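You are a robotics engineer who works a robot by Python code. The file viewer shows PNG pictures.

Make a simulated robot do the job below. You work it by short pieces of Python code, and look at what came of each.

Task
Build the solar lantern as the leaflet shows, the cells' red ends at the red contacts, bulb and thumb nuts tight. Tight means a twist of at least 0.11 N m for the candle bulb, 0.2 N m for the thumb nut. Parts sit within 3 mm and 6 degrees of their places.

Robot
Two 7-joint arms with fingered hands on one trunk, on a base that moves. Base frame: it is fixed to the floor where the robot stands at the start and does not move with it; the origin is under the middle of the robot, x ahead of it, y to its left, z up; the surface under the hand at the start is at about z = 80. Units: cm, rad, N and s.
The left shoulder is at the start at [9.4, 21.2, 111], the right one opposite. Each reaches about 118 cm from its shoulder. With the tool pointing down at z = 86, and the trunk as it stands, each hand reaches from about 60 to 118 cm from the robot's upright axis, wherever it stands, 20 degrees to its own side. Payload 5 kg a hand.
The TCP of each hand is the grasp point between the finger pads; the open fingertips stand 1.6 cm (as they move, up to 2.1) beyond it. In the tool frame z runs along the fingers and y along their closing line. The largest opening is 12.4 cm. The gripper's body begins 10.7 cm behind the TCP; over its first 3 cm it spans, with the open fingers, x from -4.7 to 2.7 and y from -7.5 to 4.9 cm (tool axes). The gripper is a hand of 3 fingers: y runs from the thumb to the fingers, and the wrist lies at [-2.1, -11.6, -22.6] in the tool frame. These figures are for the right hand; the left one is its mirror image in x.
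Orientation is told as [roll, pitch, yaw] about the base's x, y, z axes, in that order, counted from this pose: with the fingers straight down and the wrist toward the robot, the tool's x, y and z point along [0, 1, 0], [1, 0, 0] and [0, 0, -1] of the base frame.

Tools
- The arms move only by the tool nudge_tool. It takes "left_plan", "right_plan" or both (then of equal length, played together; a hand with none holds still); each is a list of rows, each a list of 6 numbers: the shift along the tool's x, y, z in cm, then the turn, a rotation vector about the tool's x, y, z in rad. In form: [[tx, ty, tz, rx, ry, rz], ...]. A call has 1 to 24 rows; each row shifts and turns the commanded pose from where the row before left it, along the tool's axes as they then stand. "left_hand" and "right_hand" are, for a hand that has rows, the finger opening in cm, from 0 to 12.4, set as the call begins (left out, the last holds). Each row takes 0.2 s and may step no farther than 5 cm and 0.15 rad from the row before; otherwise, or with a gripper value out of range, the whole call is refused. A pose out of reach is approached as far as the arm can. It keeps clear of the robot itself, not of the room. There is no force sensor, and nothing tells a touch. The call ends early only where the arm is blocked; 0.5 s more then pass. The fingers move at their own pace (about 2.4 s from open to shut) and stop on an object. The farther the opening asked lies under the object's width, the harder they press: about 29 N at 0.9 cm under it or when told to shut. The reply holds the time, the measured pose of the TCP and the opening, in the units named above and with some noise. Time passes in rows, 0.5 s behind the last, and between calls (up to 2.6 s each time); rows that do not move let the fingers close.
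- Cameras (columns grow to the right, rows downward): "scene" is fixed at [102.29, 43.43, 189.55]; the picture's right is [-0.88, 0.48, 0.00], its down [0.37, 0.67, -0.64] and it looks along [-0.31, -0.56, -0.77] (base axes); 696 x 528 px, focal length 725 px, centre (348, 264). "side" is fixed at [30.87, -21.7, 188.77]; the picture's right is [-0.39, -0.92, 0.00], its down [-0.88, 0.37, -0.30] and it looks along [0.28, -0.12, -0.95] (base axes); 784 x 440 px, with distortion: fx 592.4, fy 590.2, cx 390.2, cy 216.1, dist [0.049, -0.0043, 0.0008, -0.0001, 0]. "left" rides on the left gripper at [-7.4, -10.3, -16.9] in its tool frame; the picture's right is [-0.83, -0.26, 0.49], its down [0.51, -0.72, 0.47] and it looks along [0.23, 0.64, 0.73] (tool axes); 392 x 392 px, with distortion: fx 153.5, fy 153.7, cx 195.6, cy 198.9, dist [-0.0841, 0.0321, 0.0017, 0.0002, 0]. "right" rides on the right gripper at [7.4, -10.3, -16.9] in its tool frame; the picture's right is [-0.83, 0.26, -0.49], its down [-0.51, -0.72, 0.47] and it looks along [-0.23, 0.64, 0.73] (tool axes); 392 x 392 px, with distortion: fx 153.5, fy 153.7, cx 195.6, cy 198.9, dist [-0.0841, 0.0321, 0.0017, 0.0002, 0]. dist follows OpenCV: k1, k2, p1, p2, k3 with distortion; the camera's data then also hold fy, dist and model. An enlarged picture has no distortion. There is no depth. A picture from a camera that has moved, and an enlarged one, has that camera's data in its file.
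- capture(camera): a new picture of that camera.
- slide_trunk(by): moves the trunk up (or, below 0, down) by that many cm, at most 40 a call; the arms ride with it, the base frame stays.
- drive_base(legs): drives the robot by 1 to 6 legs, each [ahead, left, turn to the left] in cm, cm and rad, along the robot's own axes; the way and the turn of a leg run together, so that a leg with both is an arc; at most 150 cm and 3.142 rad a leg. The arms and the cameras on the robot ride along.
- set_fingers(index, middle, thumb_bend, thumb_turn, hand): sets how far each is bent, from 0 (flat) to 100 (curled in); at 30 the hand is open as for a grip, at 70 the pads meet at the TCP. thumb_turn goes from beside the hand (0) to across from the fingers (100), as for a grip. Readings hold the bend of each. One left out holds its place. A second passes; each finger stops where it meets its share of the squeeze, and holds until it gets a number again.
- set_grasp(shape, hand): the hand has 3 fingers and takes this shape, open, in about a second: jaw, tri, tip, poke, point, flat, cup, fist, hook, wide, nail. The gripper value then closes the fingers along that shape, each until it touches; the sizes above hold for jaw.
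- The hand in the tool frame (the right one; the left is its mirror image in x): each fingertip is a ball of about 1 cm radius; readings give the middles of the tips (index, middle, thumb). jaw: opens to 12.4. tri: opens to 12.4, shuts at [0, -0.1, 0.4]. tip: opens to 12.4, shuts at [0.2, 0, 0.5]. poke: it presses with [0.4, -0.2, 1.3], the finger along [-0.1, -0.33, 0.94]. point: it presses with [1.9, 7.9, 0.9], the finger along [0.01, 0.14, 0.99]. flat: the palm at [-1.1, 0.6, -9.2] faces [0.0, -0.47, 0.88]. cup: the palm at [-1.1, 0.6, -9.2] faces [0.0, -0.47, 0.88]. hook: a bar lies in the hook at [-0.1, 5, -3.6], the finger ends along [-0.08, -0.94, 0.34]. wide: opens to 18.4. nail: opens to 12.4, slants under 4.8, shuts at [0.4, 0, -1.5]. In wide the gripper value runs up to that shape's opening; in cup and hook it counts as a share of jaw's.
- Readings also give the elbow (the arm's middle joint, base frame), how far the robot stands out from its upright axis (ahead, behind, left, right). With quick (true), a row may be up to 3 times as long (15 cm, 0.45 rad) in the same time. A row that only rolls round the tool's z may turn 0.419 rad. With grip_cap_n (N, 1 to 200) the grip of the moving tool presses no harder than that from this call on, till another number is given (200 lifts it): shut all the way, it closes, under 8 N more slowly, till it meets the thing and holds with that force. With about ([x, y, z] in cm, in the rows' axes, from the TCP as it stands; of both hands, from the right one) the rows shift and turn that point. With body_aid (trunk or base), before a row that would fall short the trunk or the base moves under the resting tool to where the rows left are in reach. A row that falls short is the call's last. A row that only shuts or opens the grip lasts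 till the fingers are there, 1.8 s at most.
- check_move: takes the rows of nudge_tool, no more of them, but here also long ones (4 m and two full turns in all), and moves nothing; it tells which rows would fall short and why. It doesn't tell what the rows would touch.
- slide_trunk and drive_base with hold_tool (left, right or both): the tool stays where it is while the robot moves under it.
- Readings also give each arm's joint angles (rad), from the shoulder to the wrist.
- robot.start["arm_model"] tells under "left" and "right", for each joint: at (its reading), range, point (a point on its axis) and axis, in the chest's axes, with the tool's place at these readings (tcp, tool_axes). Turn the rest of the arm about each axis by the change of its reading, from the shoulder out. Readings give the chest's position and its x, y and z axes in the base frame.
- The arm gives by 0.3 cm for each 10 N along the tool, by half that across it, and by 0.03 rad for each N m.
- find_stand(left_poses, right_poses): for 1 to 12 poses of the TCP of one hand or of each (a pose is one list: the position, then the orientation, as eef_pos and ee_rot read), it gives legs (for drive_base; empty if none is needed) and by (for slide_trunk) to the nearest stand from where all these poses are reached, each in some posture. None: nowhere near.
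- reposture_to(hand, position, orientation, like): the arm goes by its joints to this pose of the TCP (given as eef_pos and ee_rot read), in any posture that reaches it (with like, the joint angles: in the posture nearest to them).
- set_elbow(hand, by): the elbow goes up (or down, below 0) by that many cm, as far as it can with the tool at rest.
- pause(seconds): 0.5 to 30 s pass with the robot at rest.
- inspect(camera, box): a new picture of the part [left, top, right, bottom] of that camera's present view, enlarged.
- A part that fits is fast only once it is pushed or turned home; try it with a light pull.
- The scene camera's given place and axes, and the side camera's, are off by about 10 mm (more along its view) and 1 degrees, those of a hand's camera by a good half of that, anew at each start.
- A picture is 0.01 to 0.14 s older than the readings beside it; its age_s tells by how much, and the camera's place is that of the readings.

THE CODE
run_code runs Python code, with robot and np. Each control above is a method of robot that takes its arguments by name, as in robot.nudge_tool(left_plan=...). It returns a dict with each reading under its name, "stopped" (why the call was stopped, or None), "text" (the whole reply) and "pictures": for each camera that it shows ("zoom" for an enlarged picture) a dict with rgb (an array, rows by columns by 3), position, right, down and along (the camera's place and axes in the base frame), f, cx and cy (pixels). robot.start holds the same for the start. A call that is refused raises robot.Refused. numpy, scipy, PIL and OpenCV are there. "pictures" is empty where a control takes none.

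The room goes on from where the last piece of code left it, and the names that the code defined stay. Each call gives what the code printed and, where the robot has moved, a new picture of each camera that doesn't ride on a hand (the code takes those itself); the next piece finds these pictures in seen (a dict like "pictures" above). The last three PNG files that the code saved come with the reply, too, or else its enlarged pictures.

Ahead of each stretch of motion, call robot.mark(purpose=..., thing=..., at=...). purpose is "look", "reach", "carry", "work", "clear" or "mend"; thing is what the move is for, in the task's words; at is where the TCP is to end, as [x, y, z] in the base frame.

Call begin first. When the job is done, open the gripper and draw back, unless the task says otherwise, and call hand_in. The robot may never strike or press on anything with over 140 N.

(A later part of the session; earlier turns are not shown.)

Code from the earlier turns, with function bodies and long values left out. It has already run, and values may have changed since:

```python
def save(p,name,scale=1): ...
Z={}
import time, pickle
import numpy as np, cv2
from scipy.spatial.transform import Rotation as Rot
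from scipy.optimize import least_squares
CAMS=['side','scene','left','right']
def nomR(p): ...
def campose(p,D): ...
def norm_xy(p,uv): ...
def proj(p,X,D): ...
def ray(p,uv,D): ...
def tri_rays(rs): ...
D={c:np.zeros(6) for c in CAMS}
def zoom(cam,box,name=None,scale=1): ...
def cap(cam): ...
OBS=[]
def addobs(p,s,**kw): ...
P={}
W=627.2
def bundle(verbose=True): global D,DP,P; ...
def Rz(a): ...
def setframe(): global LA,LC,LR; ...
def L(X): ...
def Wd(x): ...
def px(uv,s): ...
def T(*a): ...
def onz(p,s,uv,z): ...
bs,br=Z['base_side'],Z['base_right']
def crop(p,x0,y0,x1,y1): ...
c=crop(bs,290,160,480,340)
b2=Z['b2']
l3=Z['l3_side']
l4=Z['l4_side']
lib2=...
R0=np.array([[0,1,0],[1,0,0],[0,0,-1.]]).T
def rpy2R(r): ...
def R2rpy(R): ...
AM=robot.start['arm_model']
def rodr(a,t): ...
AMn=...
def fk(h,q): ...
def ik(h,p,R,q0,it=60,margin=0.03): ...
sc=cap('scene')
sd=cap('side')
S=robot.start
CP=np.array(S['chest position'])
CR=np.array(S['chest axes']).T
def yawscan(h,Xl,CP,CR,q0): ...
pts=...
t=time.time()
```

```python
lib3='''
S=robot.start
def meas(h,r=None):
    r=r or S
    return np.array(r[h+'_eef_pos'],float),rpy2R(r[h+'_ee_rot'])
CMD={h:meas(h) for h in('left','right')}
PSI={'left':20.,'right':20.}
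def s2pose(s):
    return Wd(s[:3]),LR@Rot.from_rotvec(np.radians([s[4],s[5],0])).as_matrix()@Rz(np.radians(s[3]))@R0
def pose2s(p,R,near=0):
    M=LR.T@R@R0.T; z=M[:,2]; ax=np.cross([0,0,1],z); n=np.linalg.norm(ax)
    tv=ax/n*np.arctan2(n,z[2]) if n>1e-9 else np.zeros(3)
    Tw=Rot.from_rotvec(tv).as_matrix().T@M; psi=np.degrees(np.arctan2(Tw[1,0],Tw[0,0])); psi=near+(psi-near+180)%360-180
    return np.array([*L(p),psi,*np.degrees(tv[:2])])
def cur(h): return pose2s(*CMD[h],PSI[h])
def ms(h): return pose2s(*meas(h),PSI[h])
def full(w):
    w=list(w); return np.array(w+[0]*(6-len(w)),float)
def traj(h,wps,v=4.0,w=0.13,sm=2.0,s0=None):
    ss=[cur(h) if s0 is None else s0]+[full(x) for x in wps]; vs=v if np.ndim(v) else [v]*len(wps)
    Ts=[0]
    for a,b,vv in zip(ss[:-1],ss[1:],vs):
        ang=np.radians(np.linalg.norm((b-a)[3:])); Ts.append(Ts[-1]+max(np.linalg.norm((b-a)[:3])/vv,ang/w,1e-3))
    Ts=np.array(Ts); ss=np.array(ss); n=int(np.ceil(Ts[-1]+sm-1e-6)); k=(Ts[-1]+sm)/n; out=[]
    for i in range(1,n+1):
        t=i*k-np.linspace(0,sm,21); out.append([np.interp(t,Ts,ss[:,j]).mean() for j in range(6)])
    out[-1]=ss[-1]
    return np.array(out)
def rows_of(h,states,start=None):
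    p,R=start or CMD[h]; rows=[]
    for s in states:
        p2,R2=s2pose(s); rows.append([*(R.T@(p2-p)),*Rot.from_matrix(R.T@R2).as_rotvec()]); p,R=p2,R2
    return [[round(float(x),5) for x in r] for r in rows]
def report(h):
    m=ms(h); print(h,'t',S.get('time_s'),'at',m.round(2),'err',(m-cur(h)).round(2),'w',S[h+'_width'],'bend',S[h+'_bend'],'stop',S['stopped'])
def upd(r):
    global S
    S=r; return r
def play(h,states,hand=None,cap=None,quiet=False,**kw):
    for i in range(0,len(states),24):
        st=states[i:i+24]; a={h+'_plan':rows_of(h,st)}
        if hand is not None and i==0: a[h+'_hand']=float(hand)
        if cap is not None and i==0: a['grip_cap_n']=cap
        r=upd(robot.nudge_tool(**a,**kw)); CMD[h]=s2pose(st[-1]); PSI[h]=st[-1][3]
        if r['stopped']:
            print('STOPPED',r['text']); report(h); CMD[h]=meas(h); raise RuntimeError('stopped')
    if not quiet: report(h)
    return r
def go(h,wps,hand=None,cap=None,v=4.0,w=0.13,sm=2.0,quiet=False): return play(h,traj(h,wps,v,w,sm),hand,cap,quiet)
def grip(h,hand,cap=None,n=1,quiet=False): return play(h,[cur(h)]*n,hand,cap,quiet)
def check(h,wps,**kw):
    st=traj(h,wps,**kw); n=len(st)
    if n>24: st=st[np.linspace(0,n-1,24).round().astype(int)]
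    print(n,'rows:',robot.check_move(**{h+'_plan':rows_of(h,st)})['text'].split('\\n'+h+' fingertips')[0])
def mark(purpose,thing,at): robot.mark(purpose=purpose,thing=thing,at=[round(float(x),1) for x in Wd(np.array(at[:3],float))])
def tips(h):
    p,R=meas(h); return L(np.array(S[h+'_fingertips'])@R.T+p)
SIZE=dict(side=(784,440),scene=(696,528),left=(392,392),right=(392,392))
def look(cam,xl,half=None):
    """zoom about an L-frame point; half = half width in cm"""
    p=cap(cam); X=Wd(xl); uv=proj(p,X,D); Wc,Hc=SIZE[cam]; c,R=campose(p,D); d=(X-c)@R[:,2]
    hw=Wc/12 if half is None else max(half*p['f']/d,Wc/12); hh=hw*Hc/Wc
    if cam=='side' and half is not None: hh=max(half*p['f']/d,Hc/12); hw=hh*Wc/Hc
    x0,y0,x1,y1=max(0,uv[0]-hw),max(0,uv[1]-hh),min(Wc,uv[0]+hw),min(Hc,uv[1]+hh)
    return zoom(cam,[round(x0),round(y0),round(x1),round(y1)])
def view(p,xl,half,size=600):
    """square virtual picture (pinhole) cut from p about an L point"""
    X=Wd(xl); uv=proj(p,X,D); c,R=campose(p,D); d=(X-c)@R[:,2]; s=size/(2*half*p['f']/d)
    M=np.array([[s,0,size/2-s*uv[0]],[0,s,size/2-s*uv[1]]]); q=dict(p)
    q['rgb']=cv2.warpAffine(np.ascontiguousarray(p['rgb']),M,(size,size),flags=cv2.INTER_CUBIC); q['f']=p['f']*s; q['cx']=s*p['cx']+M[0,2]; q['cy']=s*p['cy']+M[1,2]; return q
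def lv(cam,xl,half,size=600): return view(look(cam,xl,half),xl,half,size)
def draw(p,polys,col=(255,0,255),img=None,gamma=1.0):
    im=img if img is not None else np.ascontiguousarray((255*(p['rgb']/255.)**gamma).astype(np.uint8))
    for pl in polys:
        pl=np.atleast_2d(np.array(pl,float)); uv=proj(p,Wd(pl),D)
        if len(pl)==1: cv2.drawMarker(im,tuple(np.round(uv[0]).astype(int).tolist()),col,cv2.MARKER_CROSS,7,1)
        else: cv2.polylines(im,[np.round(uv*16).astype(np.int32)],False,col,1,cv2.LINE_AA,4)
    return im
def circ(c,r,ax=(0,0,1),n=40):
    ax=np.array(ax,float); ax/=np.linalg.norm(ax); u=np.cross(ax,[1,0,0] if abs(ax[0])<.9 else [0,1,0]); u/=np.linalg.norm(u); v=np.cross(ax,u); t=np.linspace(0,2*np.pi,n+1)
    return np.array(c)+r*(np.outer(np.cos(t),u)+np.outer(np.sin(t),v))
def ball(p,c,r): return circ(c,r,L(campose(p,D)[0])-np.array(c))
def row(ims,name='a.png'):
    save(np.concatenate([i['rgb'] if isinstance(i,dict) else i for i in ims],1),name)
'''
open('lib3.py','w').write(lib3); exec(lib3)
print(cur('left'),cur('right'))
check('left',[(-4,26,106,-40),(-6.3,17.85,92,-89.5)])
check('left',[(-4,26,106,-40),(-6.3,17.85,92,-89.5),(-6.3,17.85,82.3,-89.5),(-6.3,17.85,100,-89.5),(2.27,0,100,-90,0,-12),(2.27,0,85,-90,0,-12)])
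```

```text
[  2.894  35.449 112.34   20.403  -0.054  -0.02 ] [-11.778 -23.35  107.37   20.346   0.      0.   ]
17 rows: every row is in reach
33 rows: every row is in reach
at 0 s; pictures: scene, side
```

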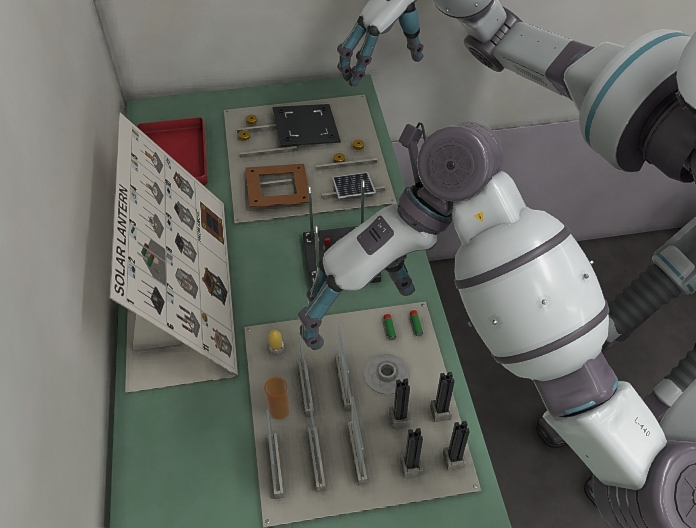

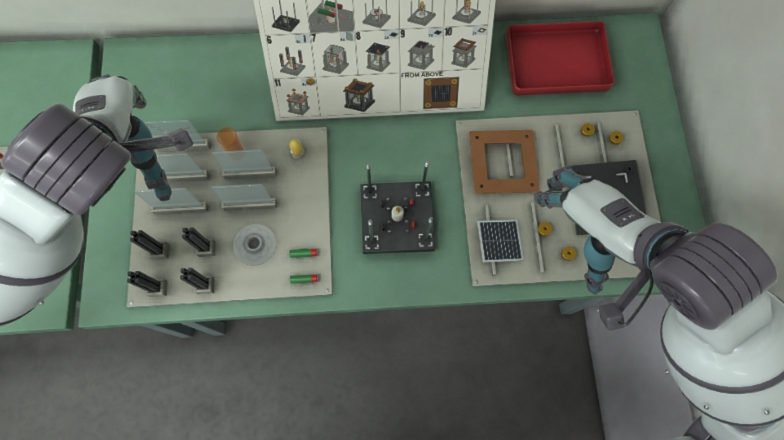

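```python
mark('reach','first cell',(-6.3,17.85,82.3))
upd(robot.set_grasp(shape='tip',hand='left')); print(S['left_fingertips'],S['left_bend'])
go('left',[(-3,26,105,-40,0,-5),(-6.3,17.85,92,-89.5,0,-10)],hand=6.4)
print(S['text']); print(tips('left'))
l=cap('left'); save(l,'a.png',2)
```

```text
[[-0.07, 6.73, 0.44], [1.3, -0.47, -5.13], [0.01, -7.19, 0.22]] [32.0, 90.0, 30.0, 97.0]
left t 4.7 at [ -6.17  17.84  92.08 -89.61   0.13 -10.14] err [ 0.13 -0.01  0.08 -0.11  0.13 -0.14] w 6.34 bend [49.0, 93.0, 50.0, 100.0] stop None
time_s: 4.7
left_eef_pos: [60.15, -17.73, 92.08]
left_ee_rot: [0.177, 0.001, -1.919]
left_width: 6.34
left_shape: tip
left_bend: [49.0, 93.0, 50.0, 100.0]
left_fingertips: [[-0.06, 4.21, 0.5], [1.39, -0.38, -5.58], [-0.07, -4.29, 0.41]]
left_joint angles: [1.833, 0.321, -1.089, 1.892, 1.503, -1.363, -0.52]
left_elbow: [53.51, 33.12, 96.88]
right_eef_pos: [40.58, -54.4, 107.38]
right_ee_rot: [0.0, 0.0, 0.0]
right_width: 12.38
right_shape: jaw
right_bend: [30.0, 30.0, 30.0, 97.0]
right_fingertips: [[0.85, 7.16, 0.41], [-1.6, 7.22, 0.44], [-0.02, -7.22, 0.12]]
right_joint angles: [0.213, 1.133, 1.293, 2.29, 1.541, -1.866, 0.309]
right_elbow: [3.48, -66.36, 94.75]
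left joints allow a turn about the tool's z of: [2.793, -2.967]
trunk travel left (down, up): [-30.0, 26.3]
robot x, y, heading: [0.04, 0.28, 0.003]
stands out: [69.4, 29.4, 41.5, 73.7]
chest position: [7.76, 0.03, 112.04]
chest axes: [[0.8192, 0.0, -0.5736], [0.0, 1.0, 0.0], [0.5736, 0.0, 0.8192]]
[[-6.111 13.63  91.573]
 [-5.786 18.216 97.818]
 [-6.195 22.13  91.668]]
at 5 s; pictures: scene, side, a.png
```

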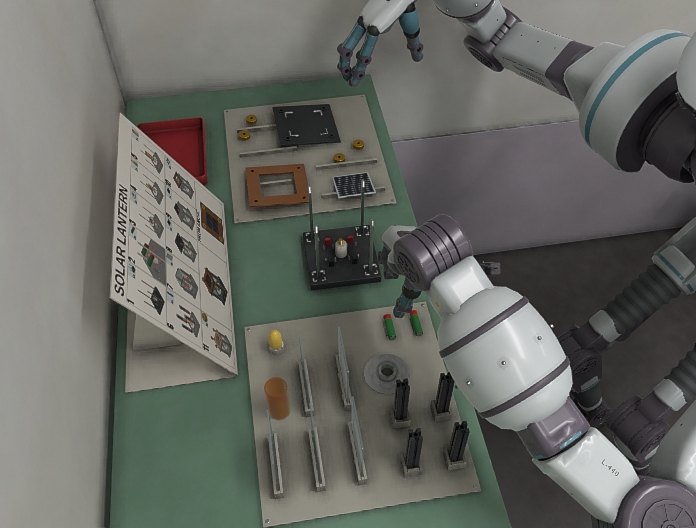

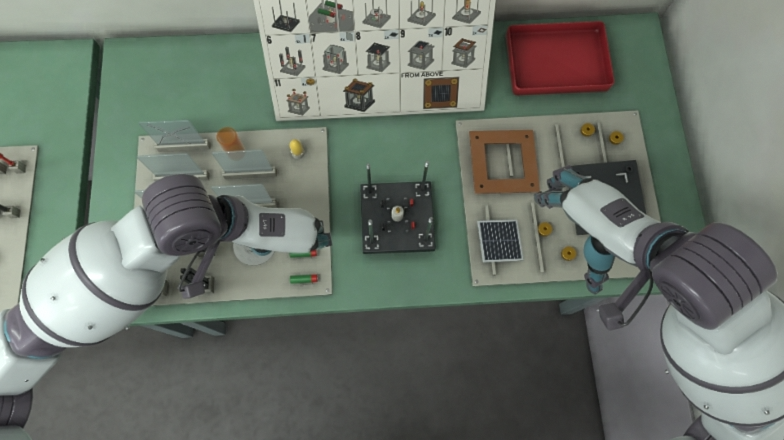

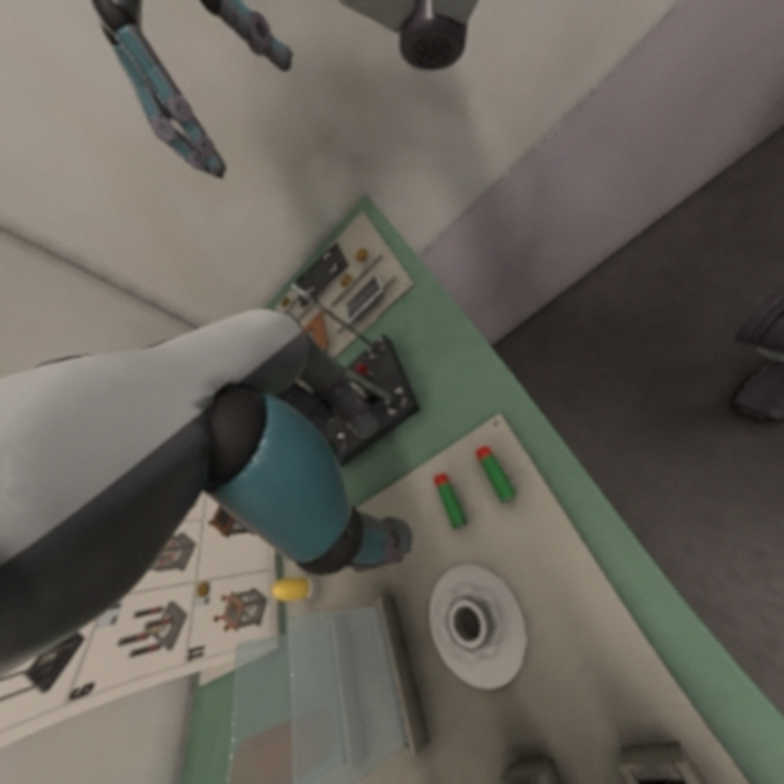

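```python
def tiles(items,half=1.6,size=240,ncol=6,name='a.png'):
    global TL
    TL=[];ims=[]
    for n,cam in items:
        try:
            q=lv(cam,L(P[n]),half,size)
        except Exception as e:
            print(n,cam,'fail',e); continue
        im=(255*(q['rgb']/255.)**0.75).astype(np.uint8).copy(); cv2.putText(im,f'{len(TL)} {n} {cam}',(2,12),0,0.4,(0,255,255),1)
        for a,b in(((size//2,0),(size//2,6)),((0,size//2),(6,size//2)),((size//2,size-7),(size//2,size-1)),((size-7,size//2),(size-1,size//2))): cv2.line(im,a,b,(255,0,255),1)
        TL.append((n,q,np.array([len(TL)%ncol*size,len(TL)//ncol*size]))); ims.append(im)
    while len(ims)%ncol: ims.append(np.zeros_like(ims[0]))
    save(np.concatenate([np.concatenate(ims[i:i+ncol],1) for i in range(0,len(ims),ncol)],0),name)
def pick(d):
    for i,uv in d.items():
        n,q,o=TL[i]; OBS.append((n,{k:v for k,v in q.items() if k!='rgb'},np.array(uv,float)-o))
tiles([(n,'left') for n in['LS2','RS1','RS2','N3','N4','rNL','rNR','refl','bulb','LS3','N2']]+[(n,'scene') for n in['rNL','rFL','stud','rNR','rFR']]+[('LS2','right'),('pNR','right')])
```

```text
pNR right fail -21 is not a number from 0 to 392
at 5 s; pictures: a.png
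```

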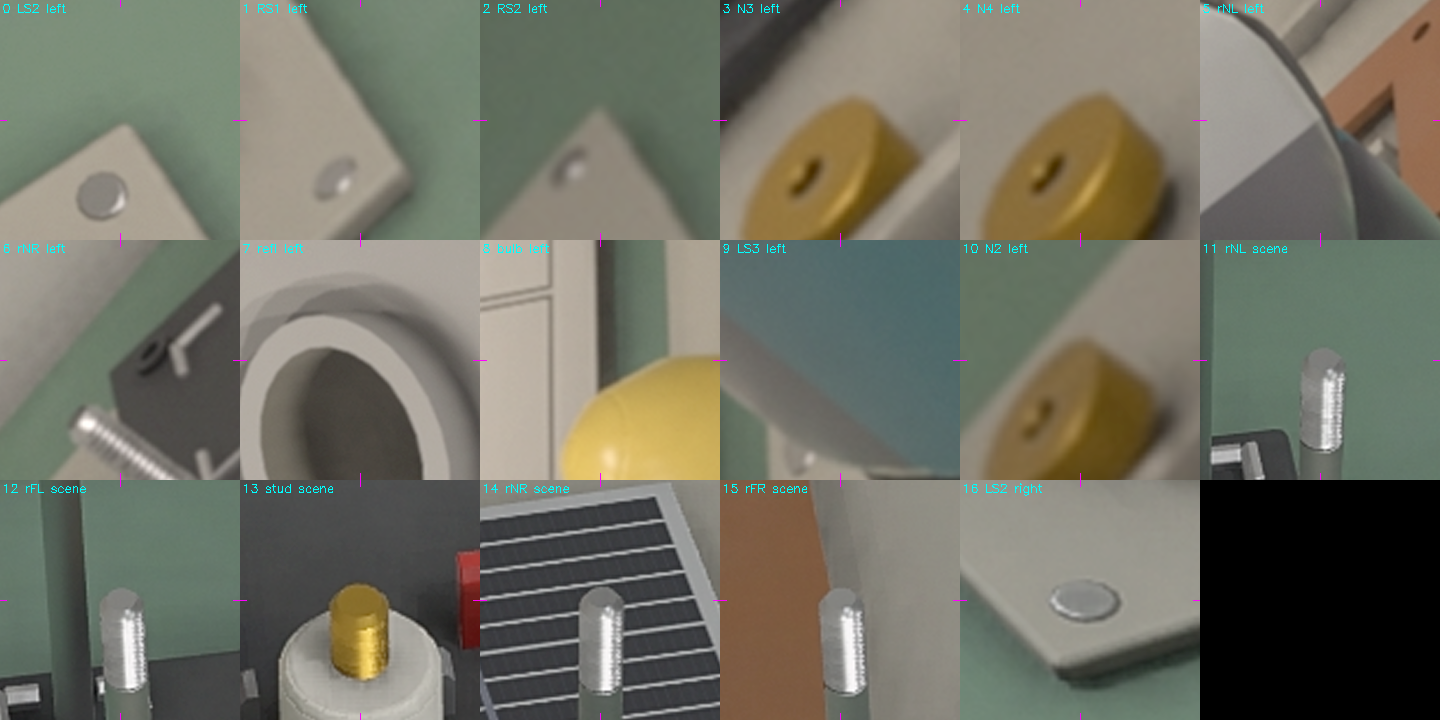

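```python
pick({0:(101,195),1:(336,177),2:(569,167),3:(804,176),4:(1045,172),6:(82,419),10:(1036,417),11:(1323,360),12:(121,599),13:(359,601),14:(601,599),15:(841,599),16:(1084,599)})
bundle(False); setframe()
print({k:L(P[k]).round(2).tolist() for k in ['LS2','RS1','refl','stud','pNR','bulb']})
ims=[]
for cam in ['side','right','scene','left']:
    q=lv(cam,tips('left')[[0,2]].mean(0),6.5,480); ims.append(draw(q,[ball(q,t,1.0) for t in tips('left')],gamma=0.7))
row(ims)
```

```text
rms 0.013 bad []
side [-0.17   0.018 -0.263] [-0.312  0.557 -0.023] sd [0.262 0.254 0.551]
scene [-0.238  0.693 -0.559] [-0.303 -0.023  0.449] sd [0.371 0.334 0.549]
left [ 0.235 -0.475  0.313] [ 0.253  0.526 -0.399] sd [0.263 0.186 0.357]
right [ 0.005 -0.877  0.71 ] [0.208 0.746 0.115] sd [0.283 0.339 0.423]
LC [ 60.342 -36.542   0.   ] LA -20.42933402589955 spacing 9.965724710319995 9.97162242774314 top 96.26717137519748
{'LS2': [-13.33, 13.43, 80.67], 'RS1': [-12.85, -14.1, 80.66], 'refl': [-4.06, 26.95, 81.93], 'stud': [-0.01, 0.02, 86.32], 'pNR': [-11.51, 35.63, 92.1], 'bulb': [14.22, 18.83, 86.24]}
at 5 s; pictures: a.png
```

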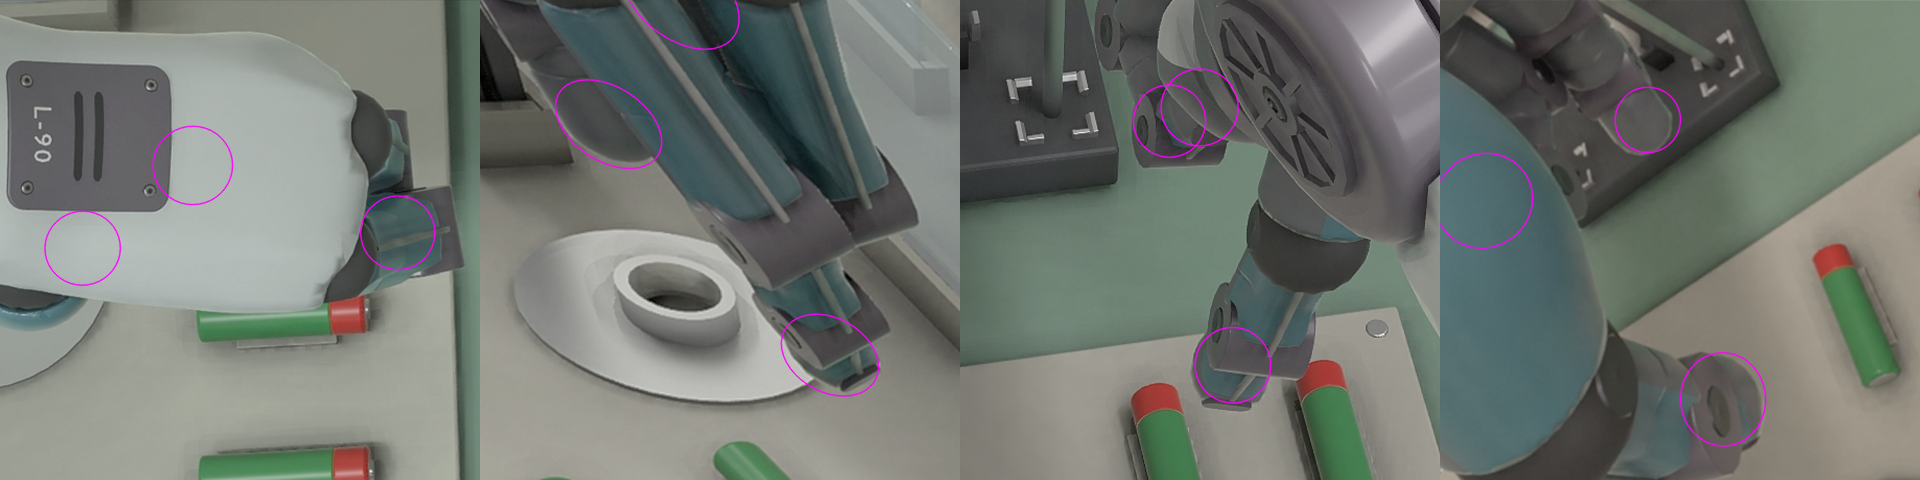

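```python
lib4='''
def slim(p): return {k:v for k,v in p.items() if k!='rgb'}
def bundle(verbose=False):
    global D,P,DP,TP
    names=sorted(n for n in set(o[0] for o in OBS) if sum(o[0]==n for o in OBS)>1)
    for n in names:
        if n not in P: P[n]=tri_rays([ray(p,uv,D) for m,p,uv in OBS if m==n])[0]
    ob=[o for o in OBS if o[0] in names]; tn=sorted(TP); allob=ob+[o[:3] for o in TOBS]
    xy=np.array([norm_xy(p,uv) for n,p,uv in allob]); pi=np.array([names.index(o[0]) for o in ob]); ci=np.array([CAMS.index(o[1]['cam']) for o in allob])
    ti=np.array([tn.index(o[0]) for o in TOBS]); tR=np.array([o[4][1]@np.diag([1 if o[3]=='left' else -1,1,1]) for o in TOBS]); tp=np.array([o[4][0] for o in TOBS])
    Rn=np.array([nomR(o[1]) for o in allob]); Cn=np.array([o[1]['position'] for o in allob])
    key=lambda o:(o[1]['cam'],)+tuple(np.round(o[1]['position'],2))
    keys=sorted(set(key(o) for o in allob if o[1]['cam'] in('left','right'))); nk=len(keys)
    ki=np.array([keys.index(key(o)) if o[1]['cam'] in('left','right') else nk for o in allob])
    groups=[[names.index(n) for n in names if f(n)] for f in(lambda n:n[:2] in('LS','RS'),lambda n:n[0]=='p' and len(n)==3,lambda n:n[0]=='r' and len(n)==3,lambda n:n[0]=='N' and len(n)==2)]
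    ri=[names.index(n) for n in('rFL','rFR','rNR','rNL')]; o1=24+6*nk; o2=o1+3*len(tn)
    def res(x,raw=False):
        d=x[:24].reshape(4,6); dp=np.vstack([x[24:o1].reshape(nk,6),np.zeros(6)]); Xt=x[o1:o2].reshape(-1,3); X=x[o2:].reshape(-1,3)
        dd=d[ci]+dp[ki]; Xa=np.vstack([X[pi],tp+np.einsum('nij,nj->ni',tR,Xt[ti])])
        c=Cn+np.einsum('nij,nj->ni',Rn,dd[:,:3]); R=Rn@Rot.from_rotvec(dd[:,3:]).as_matrix()
        Y=np.einsum('ni,nij->nj',Xa-c,R); e=(Y[:,:2]/Y[:,2:]-xy)*Y[:,2:]
        if raw: return e
        out=[e[:len(ob)].ravel()/0.025,e[len(ob):].ravel()/0.04,(d/np.array([[1,1,2,.017,.017,.017]]*2+[[.5,.5,.8,.01,.01,.01]]*2)).ravel(),(dp[:-1]/np.array([.025,.025,.025,.0007,.0007,.0007])).ravel()]
        for g in groups: z=X[g,2]; out.append((z-z.mean())/0.03)
        out.append([(np.linalg.norm(X[ri]-X[np.roll(ri,1)],axis=1).mean()-10)/0.01])
        return np.concatenate(out)
    x0=np.concatenate([np.concatenate([D[c] for c in CAMS]),np.zeros(6*nk),np.concatenate([TP[n] for n in tn]),np.concatenate([P[n] for n in names])])
    s=least_squares(res,x0,loss='soft_l1',f_scale=2.0,x_scale='jac',max_nfev=40)
    x=s.x; D={c:x[6*i:6*i+6] for i,c in enumerate(CAMS)}; DP=dict(zip(keys,x[24:o1].reshape(nk,6))); TP=dict(zip(tn,x[o1:o2].reshape(-1,3)))
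    X=x[o2:].reshape(-1,3); sd=np.sqrt(np.diag(np.linalg.inv(s.jac.T@s.jac)))
    for i,n in enumerate(names): P[n]=X[i]
    e=res(x,True)
    print('rms',np.sqrt((e**2).mean()).round(3),'bad',[(o[0],o[1]['cam'],ee.round(2).tolist()) for o,ee in zip(allob,e) if np.linalg.norm(ee)>0.1])
    if verbose:
        for i,c in enumerate(CAMS): print(c,D[c][:3],np.degrees(D[c][3:]),'sd',sd[6*i:6*i+3])
    print('sd rod',sd[o2+3*ri[0]:][:3],'max pose corr',np.abs(x[24:o1].reshape(nk,6)).max(0)); setframe()
def setframe():
    global LC,LA,LR
    r=np.array([P[k] for k in('rFL','rFR','rNL','rNR')]); LC=r.mean(0); LC[2]-=96.25
    a=(r[0]+r[1]-r[2]-r[3]); b=(r[0]+r[2]-r[1]-r[3])
    LA=0.5*(np.arctan2(a[1],a[0])+np.arctan2(b[1],b[0])-np.pi/2); LR=Rz(LA)
    print('LC',LC,'LA',round(np.degrees(LA),2))
def addtool(p,s,h,pose=None,off=(0,0),**kw):
    pose=pose or meas(h)
    for n,uv in kw.items():
        uv=px(np.array(uv,float)-off,s); TOBS.append((n,slim(p),uv,h,pose))
'''
open('lib4.py','w').write(lib4); exec(lib4)
TOBS=[]; TP={n:np.array([0,-2,-17.]) for n in('wm','fm','wi','fi')}
q=lv('side',tips('left')[[0,2]].mean(0),6.5,480)
addtool(q,1,'left',wm=(26,80),fm=(151,84),wi=(27,188),fi=(150,190))
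addtool(Z['r_side'],1.8,'right',pose=meas('right',robot.start),fi=(932,430),wi=(1005,493),fm=(1013,388),wm=(1088,455))
bundle(True); print(TP)
def toolpt(h,x): p,R=meas(h); return L(p+R@(np.array(x,float)))
q1=lv('scene',toolpt('right',[0,0,-9]),12,500)
s0=dict(robot.start['pictures']['scene']); s0['cam']='scene'; p0,R00=meas('left',robot.start)
q2=view(s0,L(p0+R00@np.mean(list(TP.values()),0)),3,500)
row([q1,draw(q2,[L(p0+R00@v) for v in TP.values()])])
```

```text
rms 0.012 bad []
side [-0.168  0.063 -0.432] [-0.326  0.615  0.11 ] sd [0.175 0.157 0.457]
scene [-0.455  0.716 -0.754] [-0.298  0.073  0.554] sd [0.217 0.304 0.381]
left [ 0.277 -0.462  0.339] [ 0.334  0.612 -0.31 ] sd [0.241 0.173 0.345]
right [-0.012 -0.722  0.629] [0.115 0.812 0.211] sd [0.21  0.194 0.4  ]
sd rod [0.098 0.061 0.443] max pose corr [0.005 0.003 0.009 0.    0.    0.   ]
LC [ 60.268 -36.64   -0.095] LA -20.57
{'fi': array([ -0.088,  -0.093, -13.989]), 'fm': array([  2.356,   0.051, -14.24 ]), 'wi': array([ -0.092,  -2.581, -15.85 ]), 'wm': array([  2.379,  -2.531, -15.872])}
at 5 s; pictures: a.png
```

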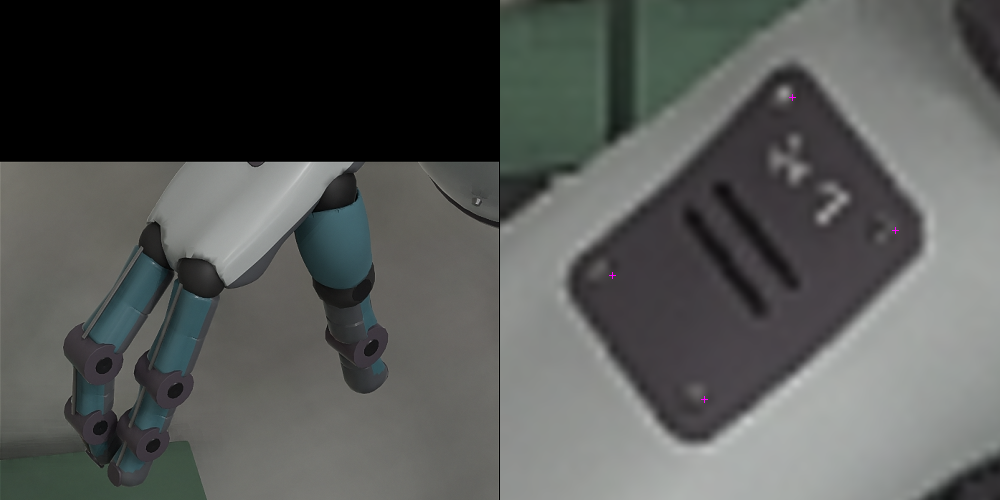

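```python
addtool(q2,1,'left',pose=(p0,R00),off=(500,0),fi=(599,271),fm=(695,394),wi=(783,97),wm=(880,234))
bundle(True)
ims=[]
for h,i,cam in [('right',2,'scene'),('right',0,'scene'),('right',2,'left'),('right',0,'left'),('left',0,'left'),('left',2,'right'),('left',0,'right'),('left',2,'scene'),('right',2,'side'),('right',2,'right')]:
    t=tips(h)[i]; q=lv(cam,t,2.5,300); ims.append(draw(q,[ball(q,t,1.0)],gamma=0.6))
save(np.concatenate([np.concatenate(ims[:5],1),np.concatenate(ims[5:],1)],0),'a.png')
```

```text
rms 0.013 bad []
side [-0.078  0.08  -0.553] [-0.288  0.557  0.005] sd [0.142 0.156 0.383]
scene [-0.202  0.565 -0.86 ] [-0.32  -0.031  0.491] sd [0.087 0.199 0.344]
left [ 0.208 -0.559  0.207] [ 0.239  0.543 -0.369] sd [0.187 0.141 0.255]
right [ 0.092 -0.793  0.55 ] [0.199 0.775 0.133] sd [0.2   0.152 0.277]
sd rod [0.055 0.046 0.322] max pose corr [0.005 0.009 0.013 0.    0.    0.   ]
LC [ 60.273 -36.62    0.08 ] LA -20.46
at 5 s; pictures: a.png
```

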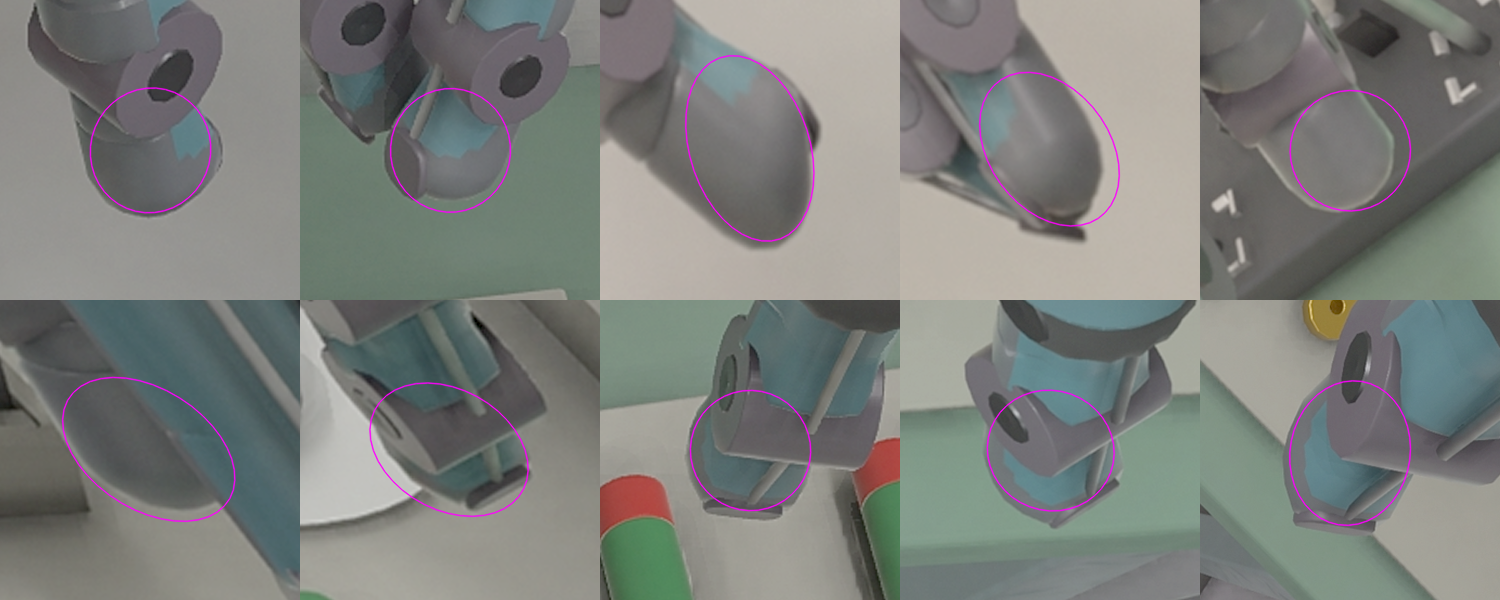

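```python
def cyl(p,a,b,r):
    a=np.array(a,float);b=np.array(b,float); ax=b-a; c=L(campose(p,D)[0]); n=np.cross(ax,(a+b)/2-c); n=n/np.linalg.norm(n)*r
    return [circ(a,r,ax),circ(b,r,ax),[a+n,b+n],[a-n,b-n]]
l3=Z['l3_side']
for uv in [(848,385),(1117,372),(1124,372),(980,343),(982,416),(851,641),(1122,627),(985,598),(987,673)]: print('cell',onz(l3,1.8,uv,81.3+LC[2]))
print({k:L(P[k]).round(2).tolist() for k in ['LS2','RS1','refl','stud','pNR','bulb']})
ims=[]
for cam in ['left','right','scene']:
    q=lv(cam,(-8.7,17.8,81.3),4.5,560); ims.append(draw(q,cyl(q,(-6.33,20.38,81.28),(-6.28,15.37,81.28),.71)+cyl(q,(-11.21,20.32,81.28),(-11.16,15.31,81.28),.71),gamma=0.7))
row(ims)
```

```text
cell [-6.305 20.375 81.3  ]
cell [-6.267 15.338 81.3  ]
cell [-6.273 15.207 81.3  ]
cell [-5.598 17.904 81.3  ]
cell [-7.007 17.868 81.3  ]
cell [-11.177  20.294  81.3  ]
cell [-11.128  15.285  81.3  ]
cell [-10.474  17.817  81.3  ]
cell [-11.884  17.783  81.3  ]
{'LS2': [-13.36, 13.46, 80.61], 'RS1': [-12.88, -14.13, 80.6], 'refl': [-4.06, 27.02, 81.88], 'stud': [-0.01, 0.02, 86.27], 'pNR': [-11.53, 35.71, 92.06], 'bulb': [14.26, 18.88, 86.2]}
at 5 s; pictures: a.png
```

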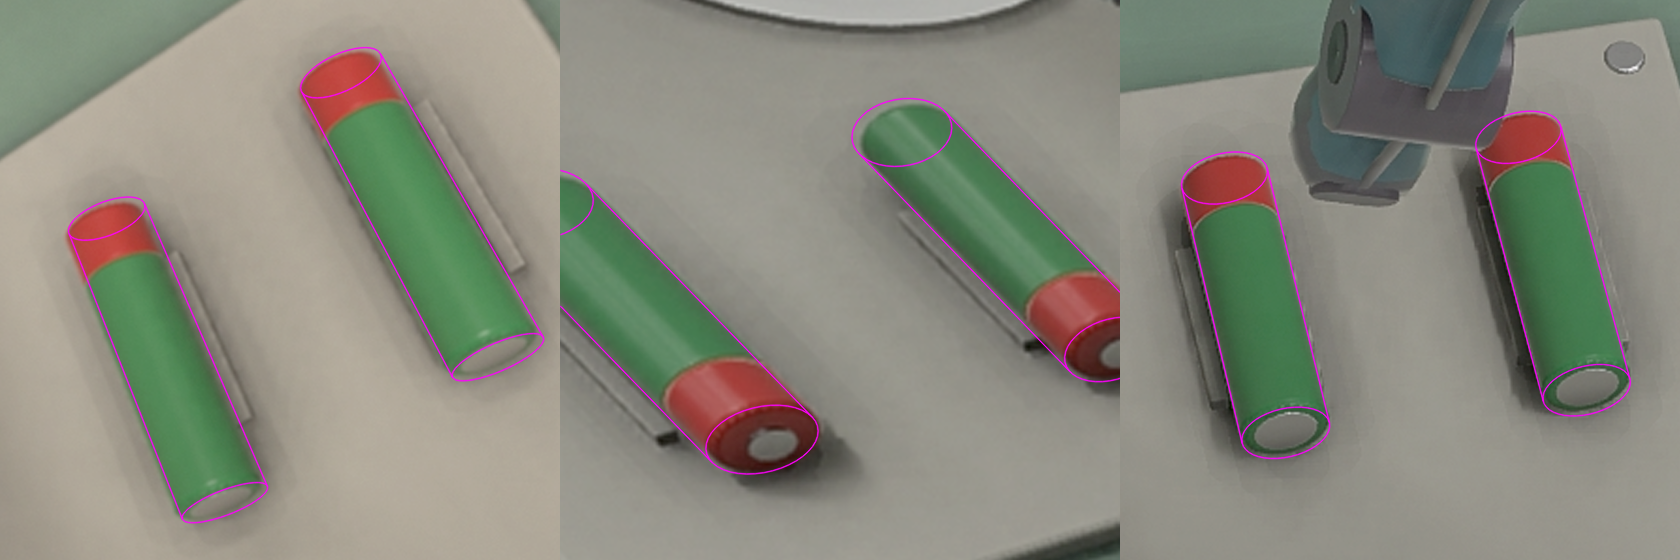

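```python
go('left',[(-6.3-0.02-0.1,17.8,82.25,-89.4,0,-10)],v=3,sm=2.5)
print(tips('left'))
def showtips(h,xl,half,cams,extra=None,size=560,name='a.png',idx=(0,2)):
    global Q
    ims=[];Q={}
    for cam in cams:
        q=lv(cam,xl,half,size); Q[cam]=q; ims.append(draw(q,[ball(q,tips(h)[i],1.0) for i in idx]+(extra(q) if extra else []),gamma=0.7))
    row(ims,name)
showtips('left',(-6.3,17.8,81.5),5.5,['left','right','side'])
```

```text
left t 6.3 at [ -6.43  17.84  82.3  -89.44   0.16 -10.14] err [-0.01  0.04  0.05 -0.04  0.16 -0.14] w 6.34 bend [49.0, 93.0, 50.0, 100.0] stop None
[[-6.363 13.628 81.793]
 [-6.051 18.215 88.038]
 [-6.472 22.127 81.888]]
at 6 s; pictures: scene, side, a.png
```

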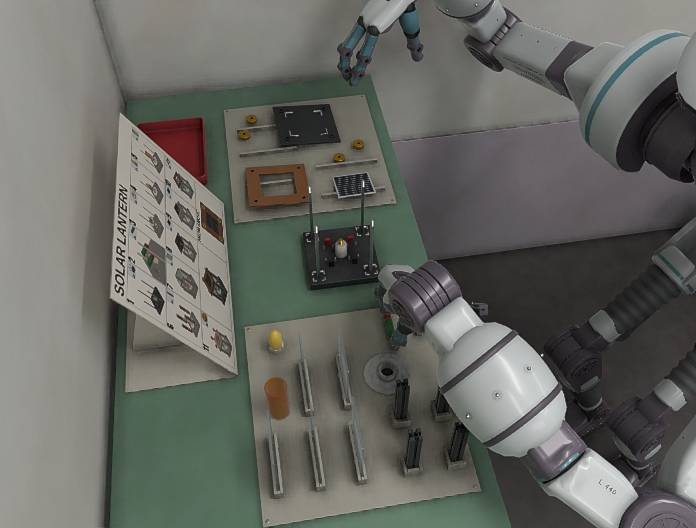

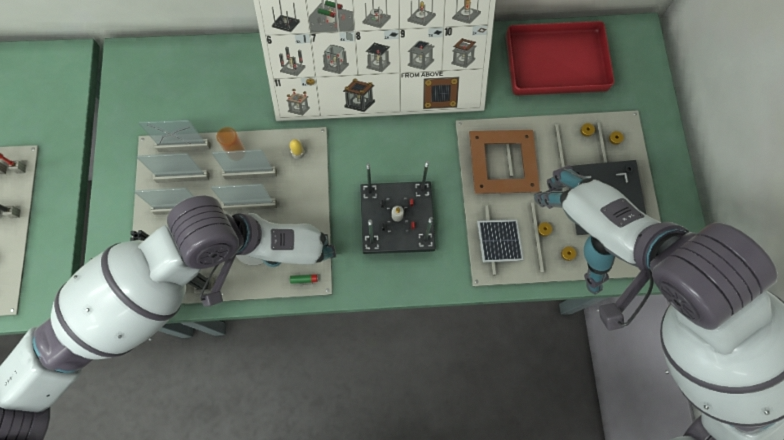

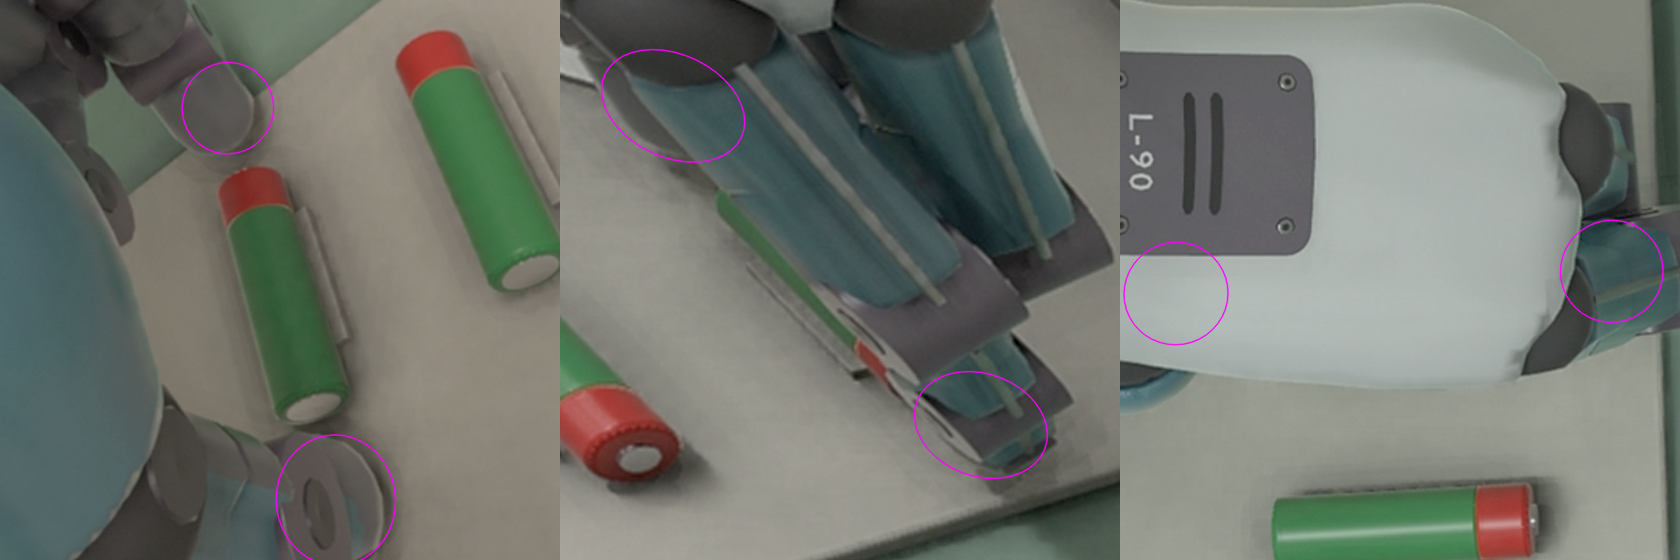

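```python
lib5='''
MOUNT={}
for h in('left','right'):
    p0,Rt=meas(h,robot.start); c=robot.start['pictures'][h]; MOUNT[h]=(Rt.T@(c['position']-p0),Rt.T@nomR(c))
def pose_from_cam(h,c):
    Rt=nomR(c)@MOUNT[h][1].T; return np.asarray(c['position'])-Rt@MOUNT[h][0],Rt
def meas(h,r=None):
    if r is not None: return np.array(r[h+'_eef_pos'],float),rpy2R(r[h+'_ee_rot'])
    return pose_from_cam(h,cap(h))
def toolpt(h,x): p,R=meas(h); return L(p+(np.array(x,float))@R.T)
def intool(h,xl): p,R=meas(h); return (Wd(xl)-p)@R
def plate(h,cam):
    Xs=toolpt(h,np.array([TP[n] for n in sorted(TP)])*[1 if h=='left' else -1,1,1]); return lv(cam,Xs.mean(0),2.5,300),Xs
'''
open('lib5.py','w').write(lib5); exec(lib5)
print(MOUNT['left'][0],MOUNT['right'][0])
pp=pose_from_cam('left',TL[0][1]); print(pose2s(*pp,-90), ms('left'))
for i in range(4): TOBS[i]=TOBS[i][:4]+(pp,)
addtool(Q['side'],1,'left',off=(1120,0),fm=(1287,82),fi=(1286,226))
mark('reach','first cell',(-6.3,17.83,82.2))
go('left',[(-6.29,17.8,82.2,-89.4,0,-10)],sm=0.5,quiet=True)
grip('left',0,cap=8)
print(tips('left'))
showtips('left',(-6.3,17.8,81.5),4.5,['left'])
```

```text
[ -7.467 -10.197 -16.903] [  7.35 -10.3  -16.83]
[ -6.715  17.866  92.009 -89.475   0.118 -10.071] [ -6.246  17.95   82.3   -89.382   0.133 -10.021]
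left t 8.2 at [ -6.16  17.98  82.34 -89.29   0.16 -10.05] err [ 0.13  0.18  0.14  0.11  0.16 -0.05] w 4.7 bend [55.0, 95.0, 55.0, 100.0] stop None
[[-6.083 14.793 81.84 ]
 [-5.91  18.361 88.462]
 [-6.09  21.434 81.99 ]]
at 8 s; pictures: scene, side, a.png
```

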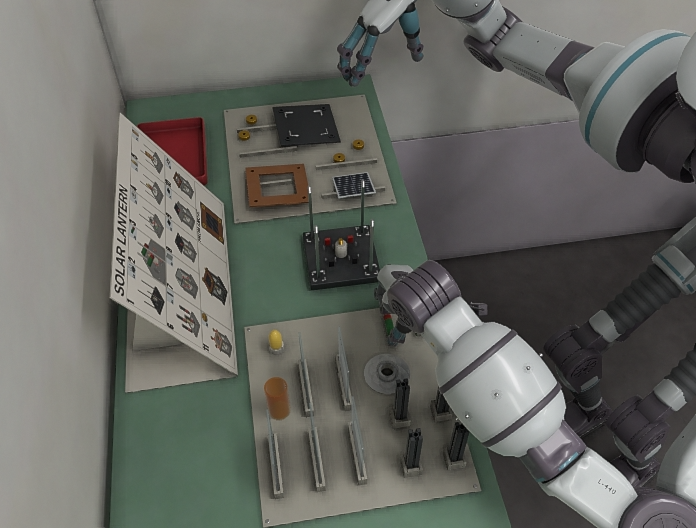

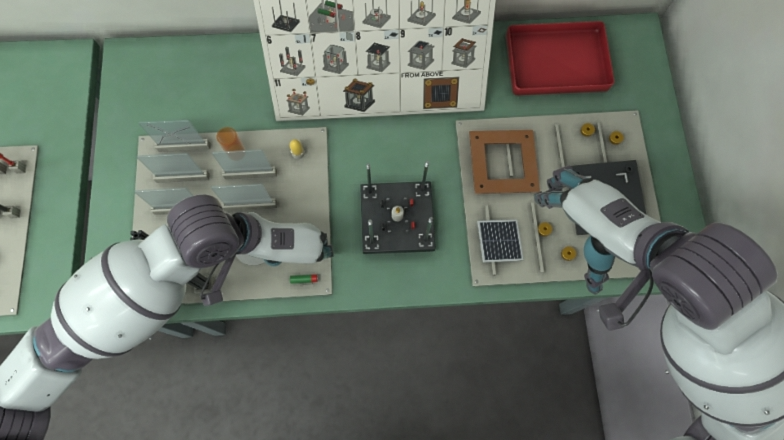

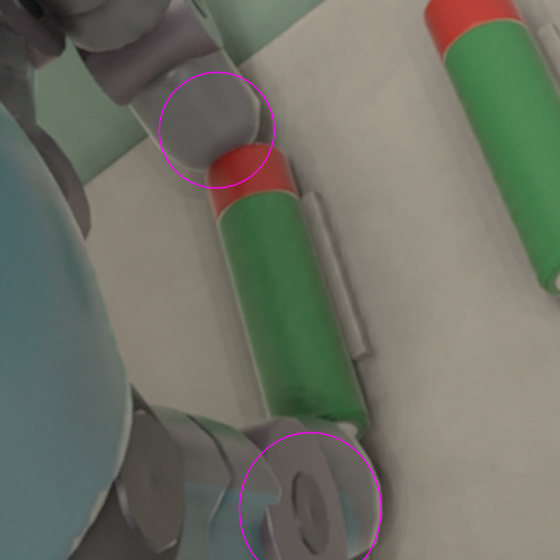

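```python
for h in('left','right'):
    c=cap(h); p,R=meas(h,S)
    print(h,S[h+'_eef_pos'],S[h+'_ee_rot'],'cmd',CMD[h][0],c['position'],'mount',R.T@(c['position']-p),np.degrees(Rot.from_matrix((R.T@nomR(c)).T@MOUNT[h][1]).as_rotvec()))
    if h in S['pictures']: print(' in reply',S['pictures'][h]['position'])
    q=np.array(S[h+'_joint angles']); x,Rq,_,_=fk(h,q); CRn=np.array(S['chest axes']).T; print(' fk',CRn@x+S['chest position'])
print(robot.start['pictures']['right']['position'],S['pictures'].keys())
save(np.zeros((8,8,3)),'a.png')
```

```text
left [60.68, -17.78, 82.38] [0.177, 0.001, -1.918] cmd [ 60.601 -17.745  82.28 ] [54.53 -4.55 97.77] mount [ -7.416 -10.363 -16.95 ] [0.057 0.004 0.161]
 fk [ 60.615 -17.763  82.356]
right [40.57, -54.4, 107.37] [0.0, 0.0, 0.0] cmd [ 40.57 -54.4  107.37] [ 30.27 -47.05 124.19] mount [  7.35 -10.3  -16.82] [0. 0. 0.]
 fk [ 40.596 -54.407 107.271]
[ 30.27 -47.05 124.2 ] dict_keys([])
at 8 s; pictures: a.png
```

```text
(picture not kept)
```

```python
Mx=np.diag([-1.,1,1])
Rl=Rot.from_matrix([MOUNT['left'][1],meas('left',S)[1].T@nomR(cap('left')),Mx@MOUNT['right'][1]@Mx]).mean().as_matrix()
MOUNT['left']=(np.array([-7.41,-10.29,-16.89]),Rl); MOUNT['right']=(np.array([7.41,-10.29,-16.89]),Mx@Rl@Mx)
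pp=pose_from_cam('left',TL[0][1])
for i in range(4): TOBS[i]=TOBS[i][:4]+(pp,)
TOBS=TOBS[:-2]
cellT=intool('left',[(-6.32,20.36,81.28),(-6.27,15.30,81.28)]); print(cellT)
mark('carry','first cell',(2.27,0,84.9))
go('left',[(-6.29,17.8,88,-89.4,0,-10),(-3,13,99.5,-90,0,-10),(2.1,1,100,-90,0,-10),(2.2,0,96,-90,0,-10),(2.2,0,87,-90,0,-10)],v=[2.5,4,4,3,2.5])
ce=toolpt('left',cellT); print(ce)
showtips('left',ce.mean(0)-[0,0,1.5],5,['left','right','scene'],extra=lambda q:cyl(q,*ce,.71),idx=())
```

```text
[[-0.256 -2.474  1.04 ]
 [-0.262  2.586  1.032]]
left t 11.8 at [  2.41   0.15  87.08 -89.99   0.06 -10.04] err [ 0.21  0.15  0.08  0.01  0.06 -0.04] w 4.41 bend [54.0, 100.0, 56.0, 100.0] stop None
[[ 2.341  2.624 86.013]
 [ 2.335 -2.436 86.014]]
at 12 s; pictures: scene, side, a.png
```

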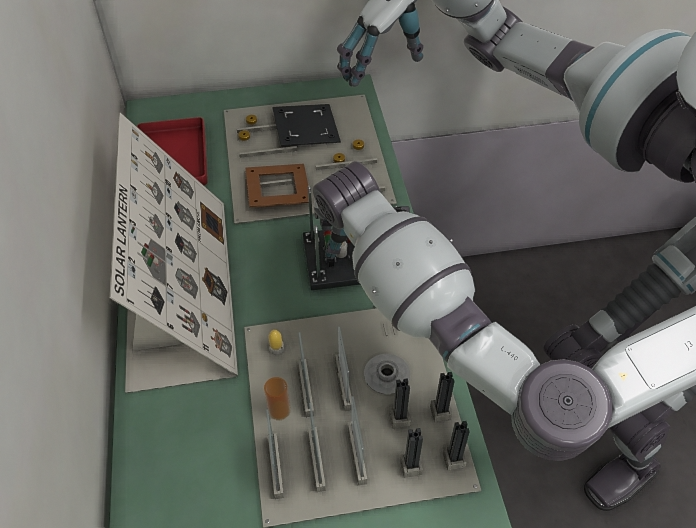

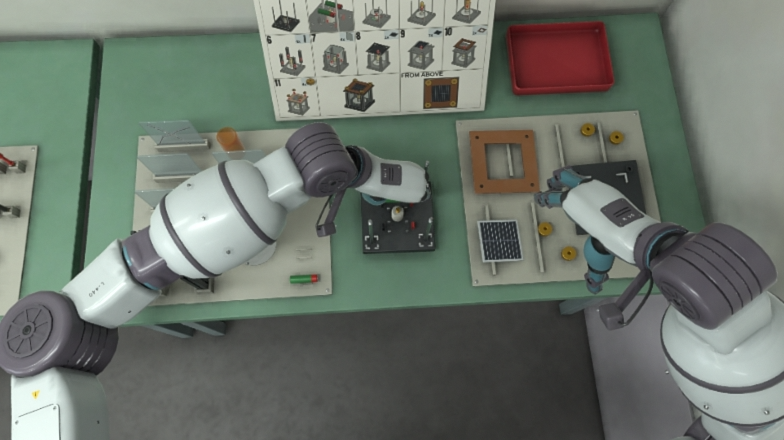

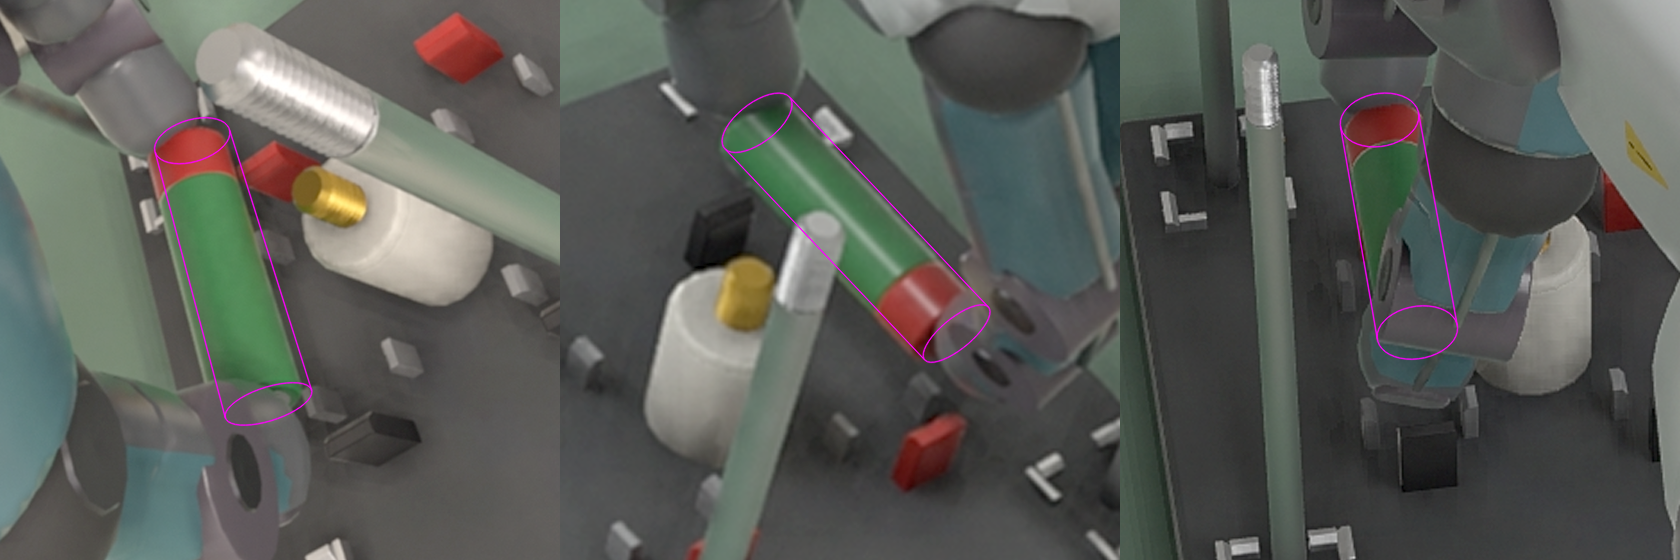

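```python
tiles([(n,'left') for n in['rNL','stud','rNR','RS1','N3','N4','LS2','fNL','sNL','sFL']],ncol=5,half=1.2)
q,Xs=plate('left','side'); QP=q
row([draw(q,Xs)],'b.png')
```

```text
LS2 left fail 441 is not a number from 0 to 392
at 12 s; pictures: a.png, b.png
```

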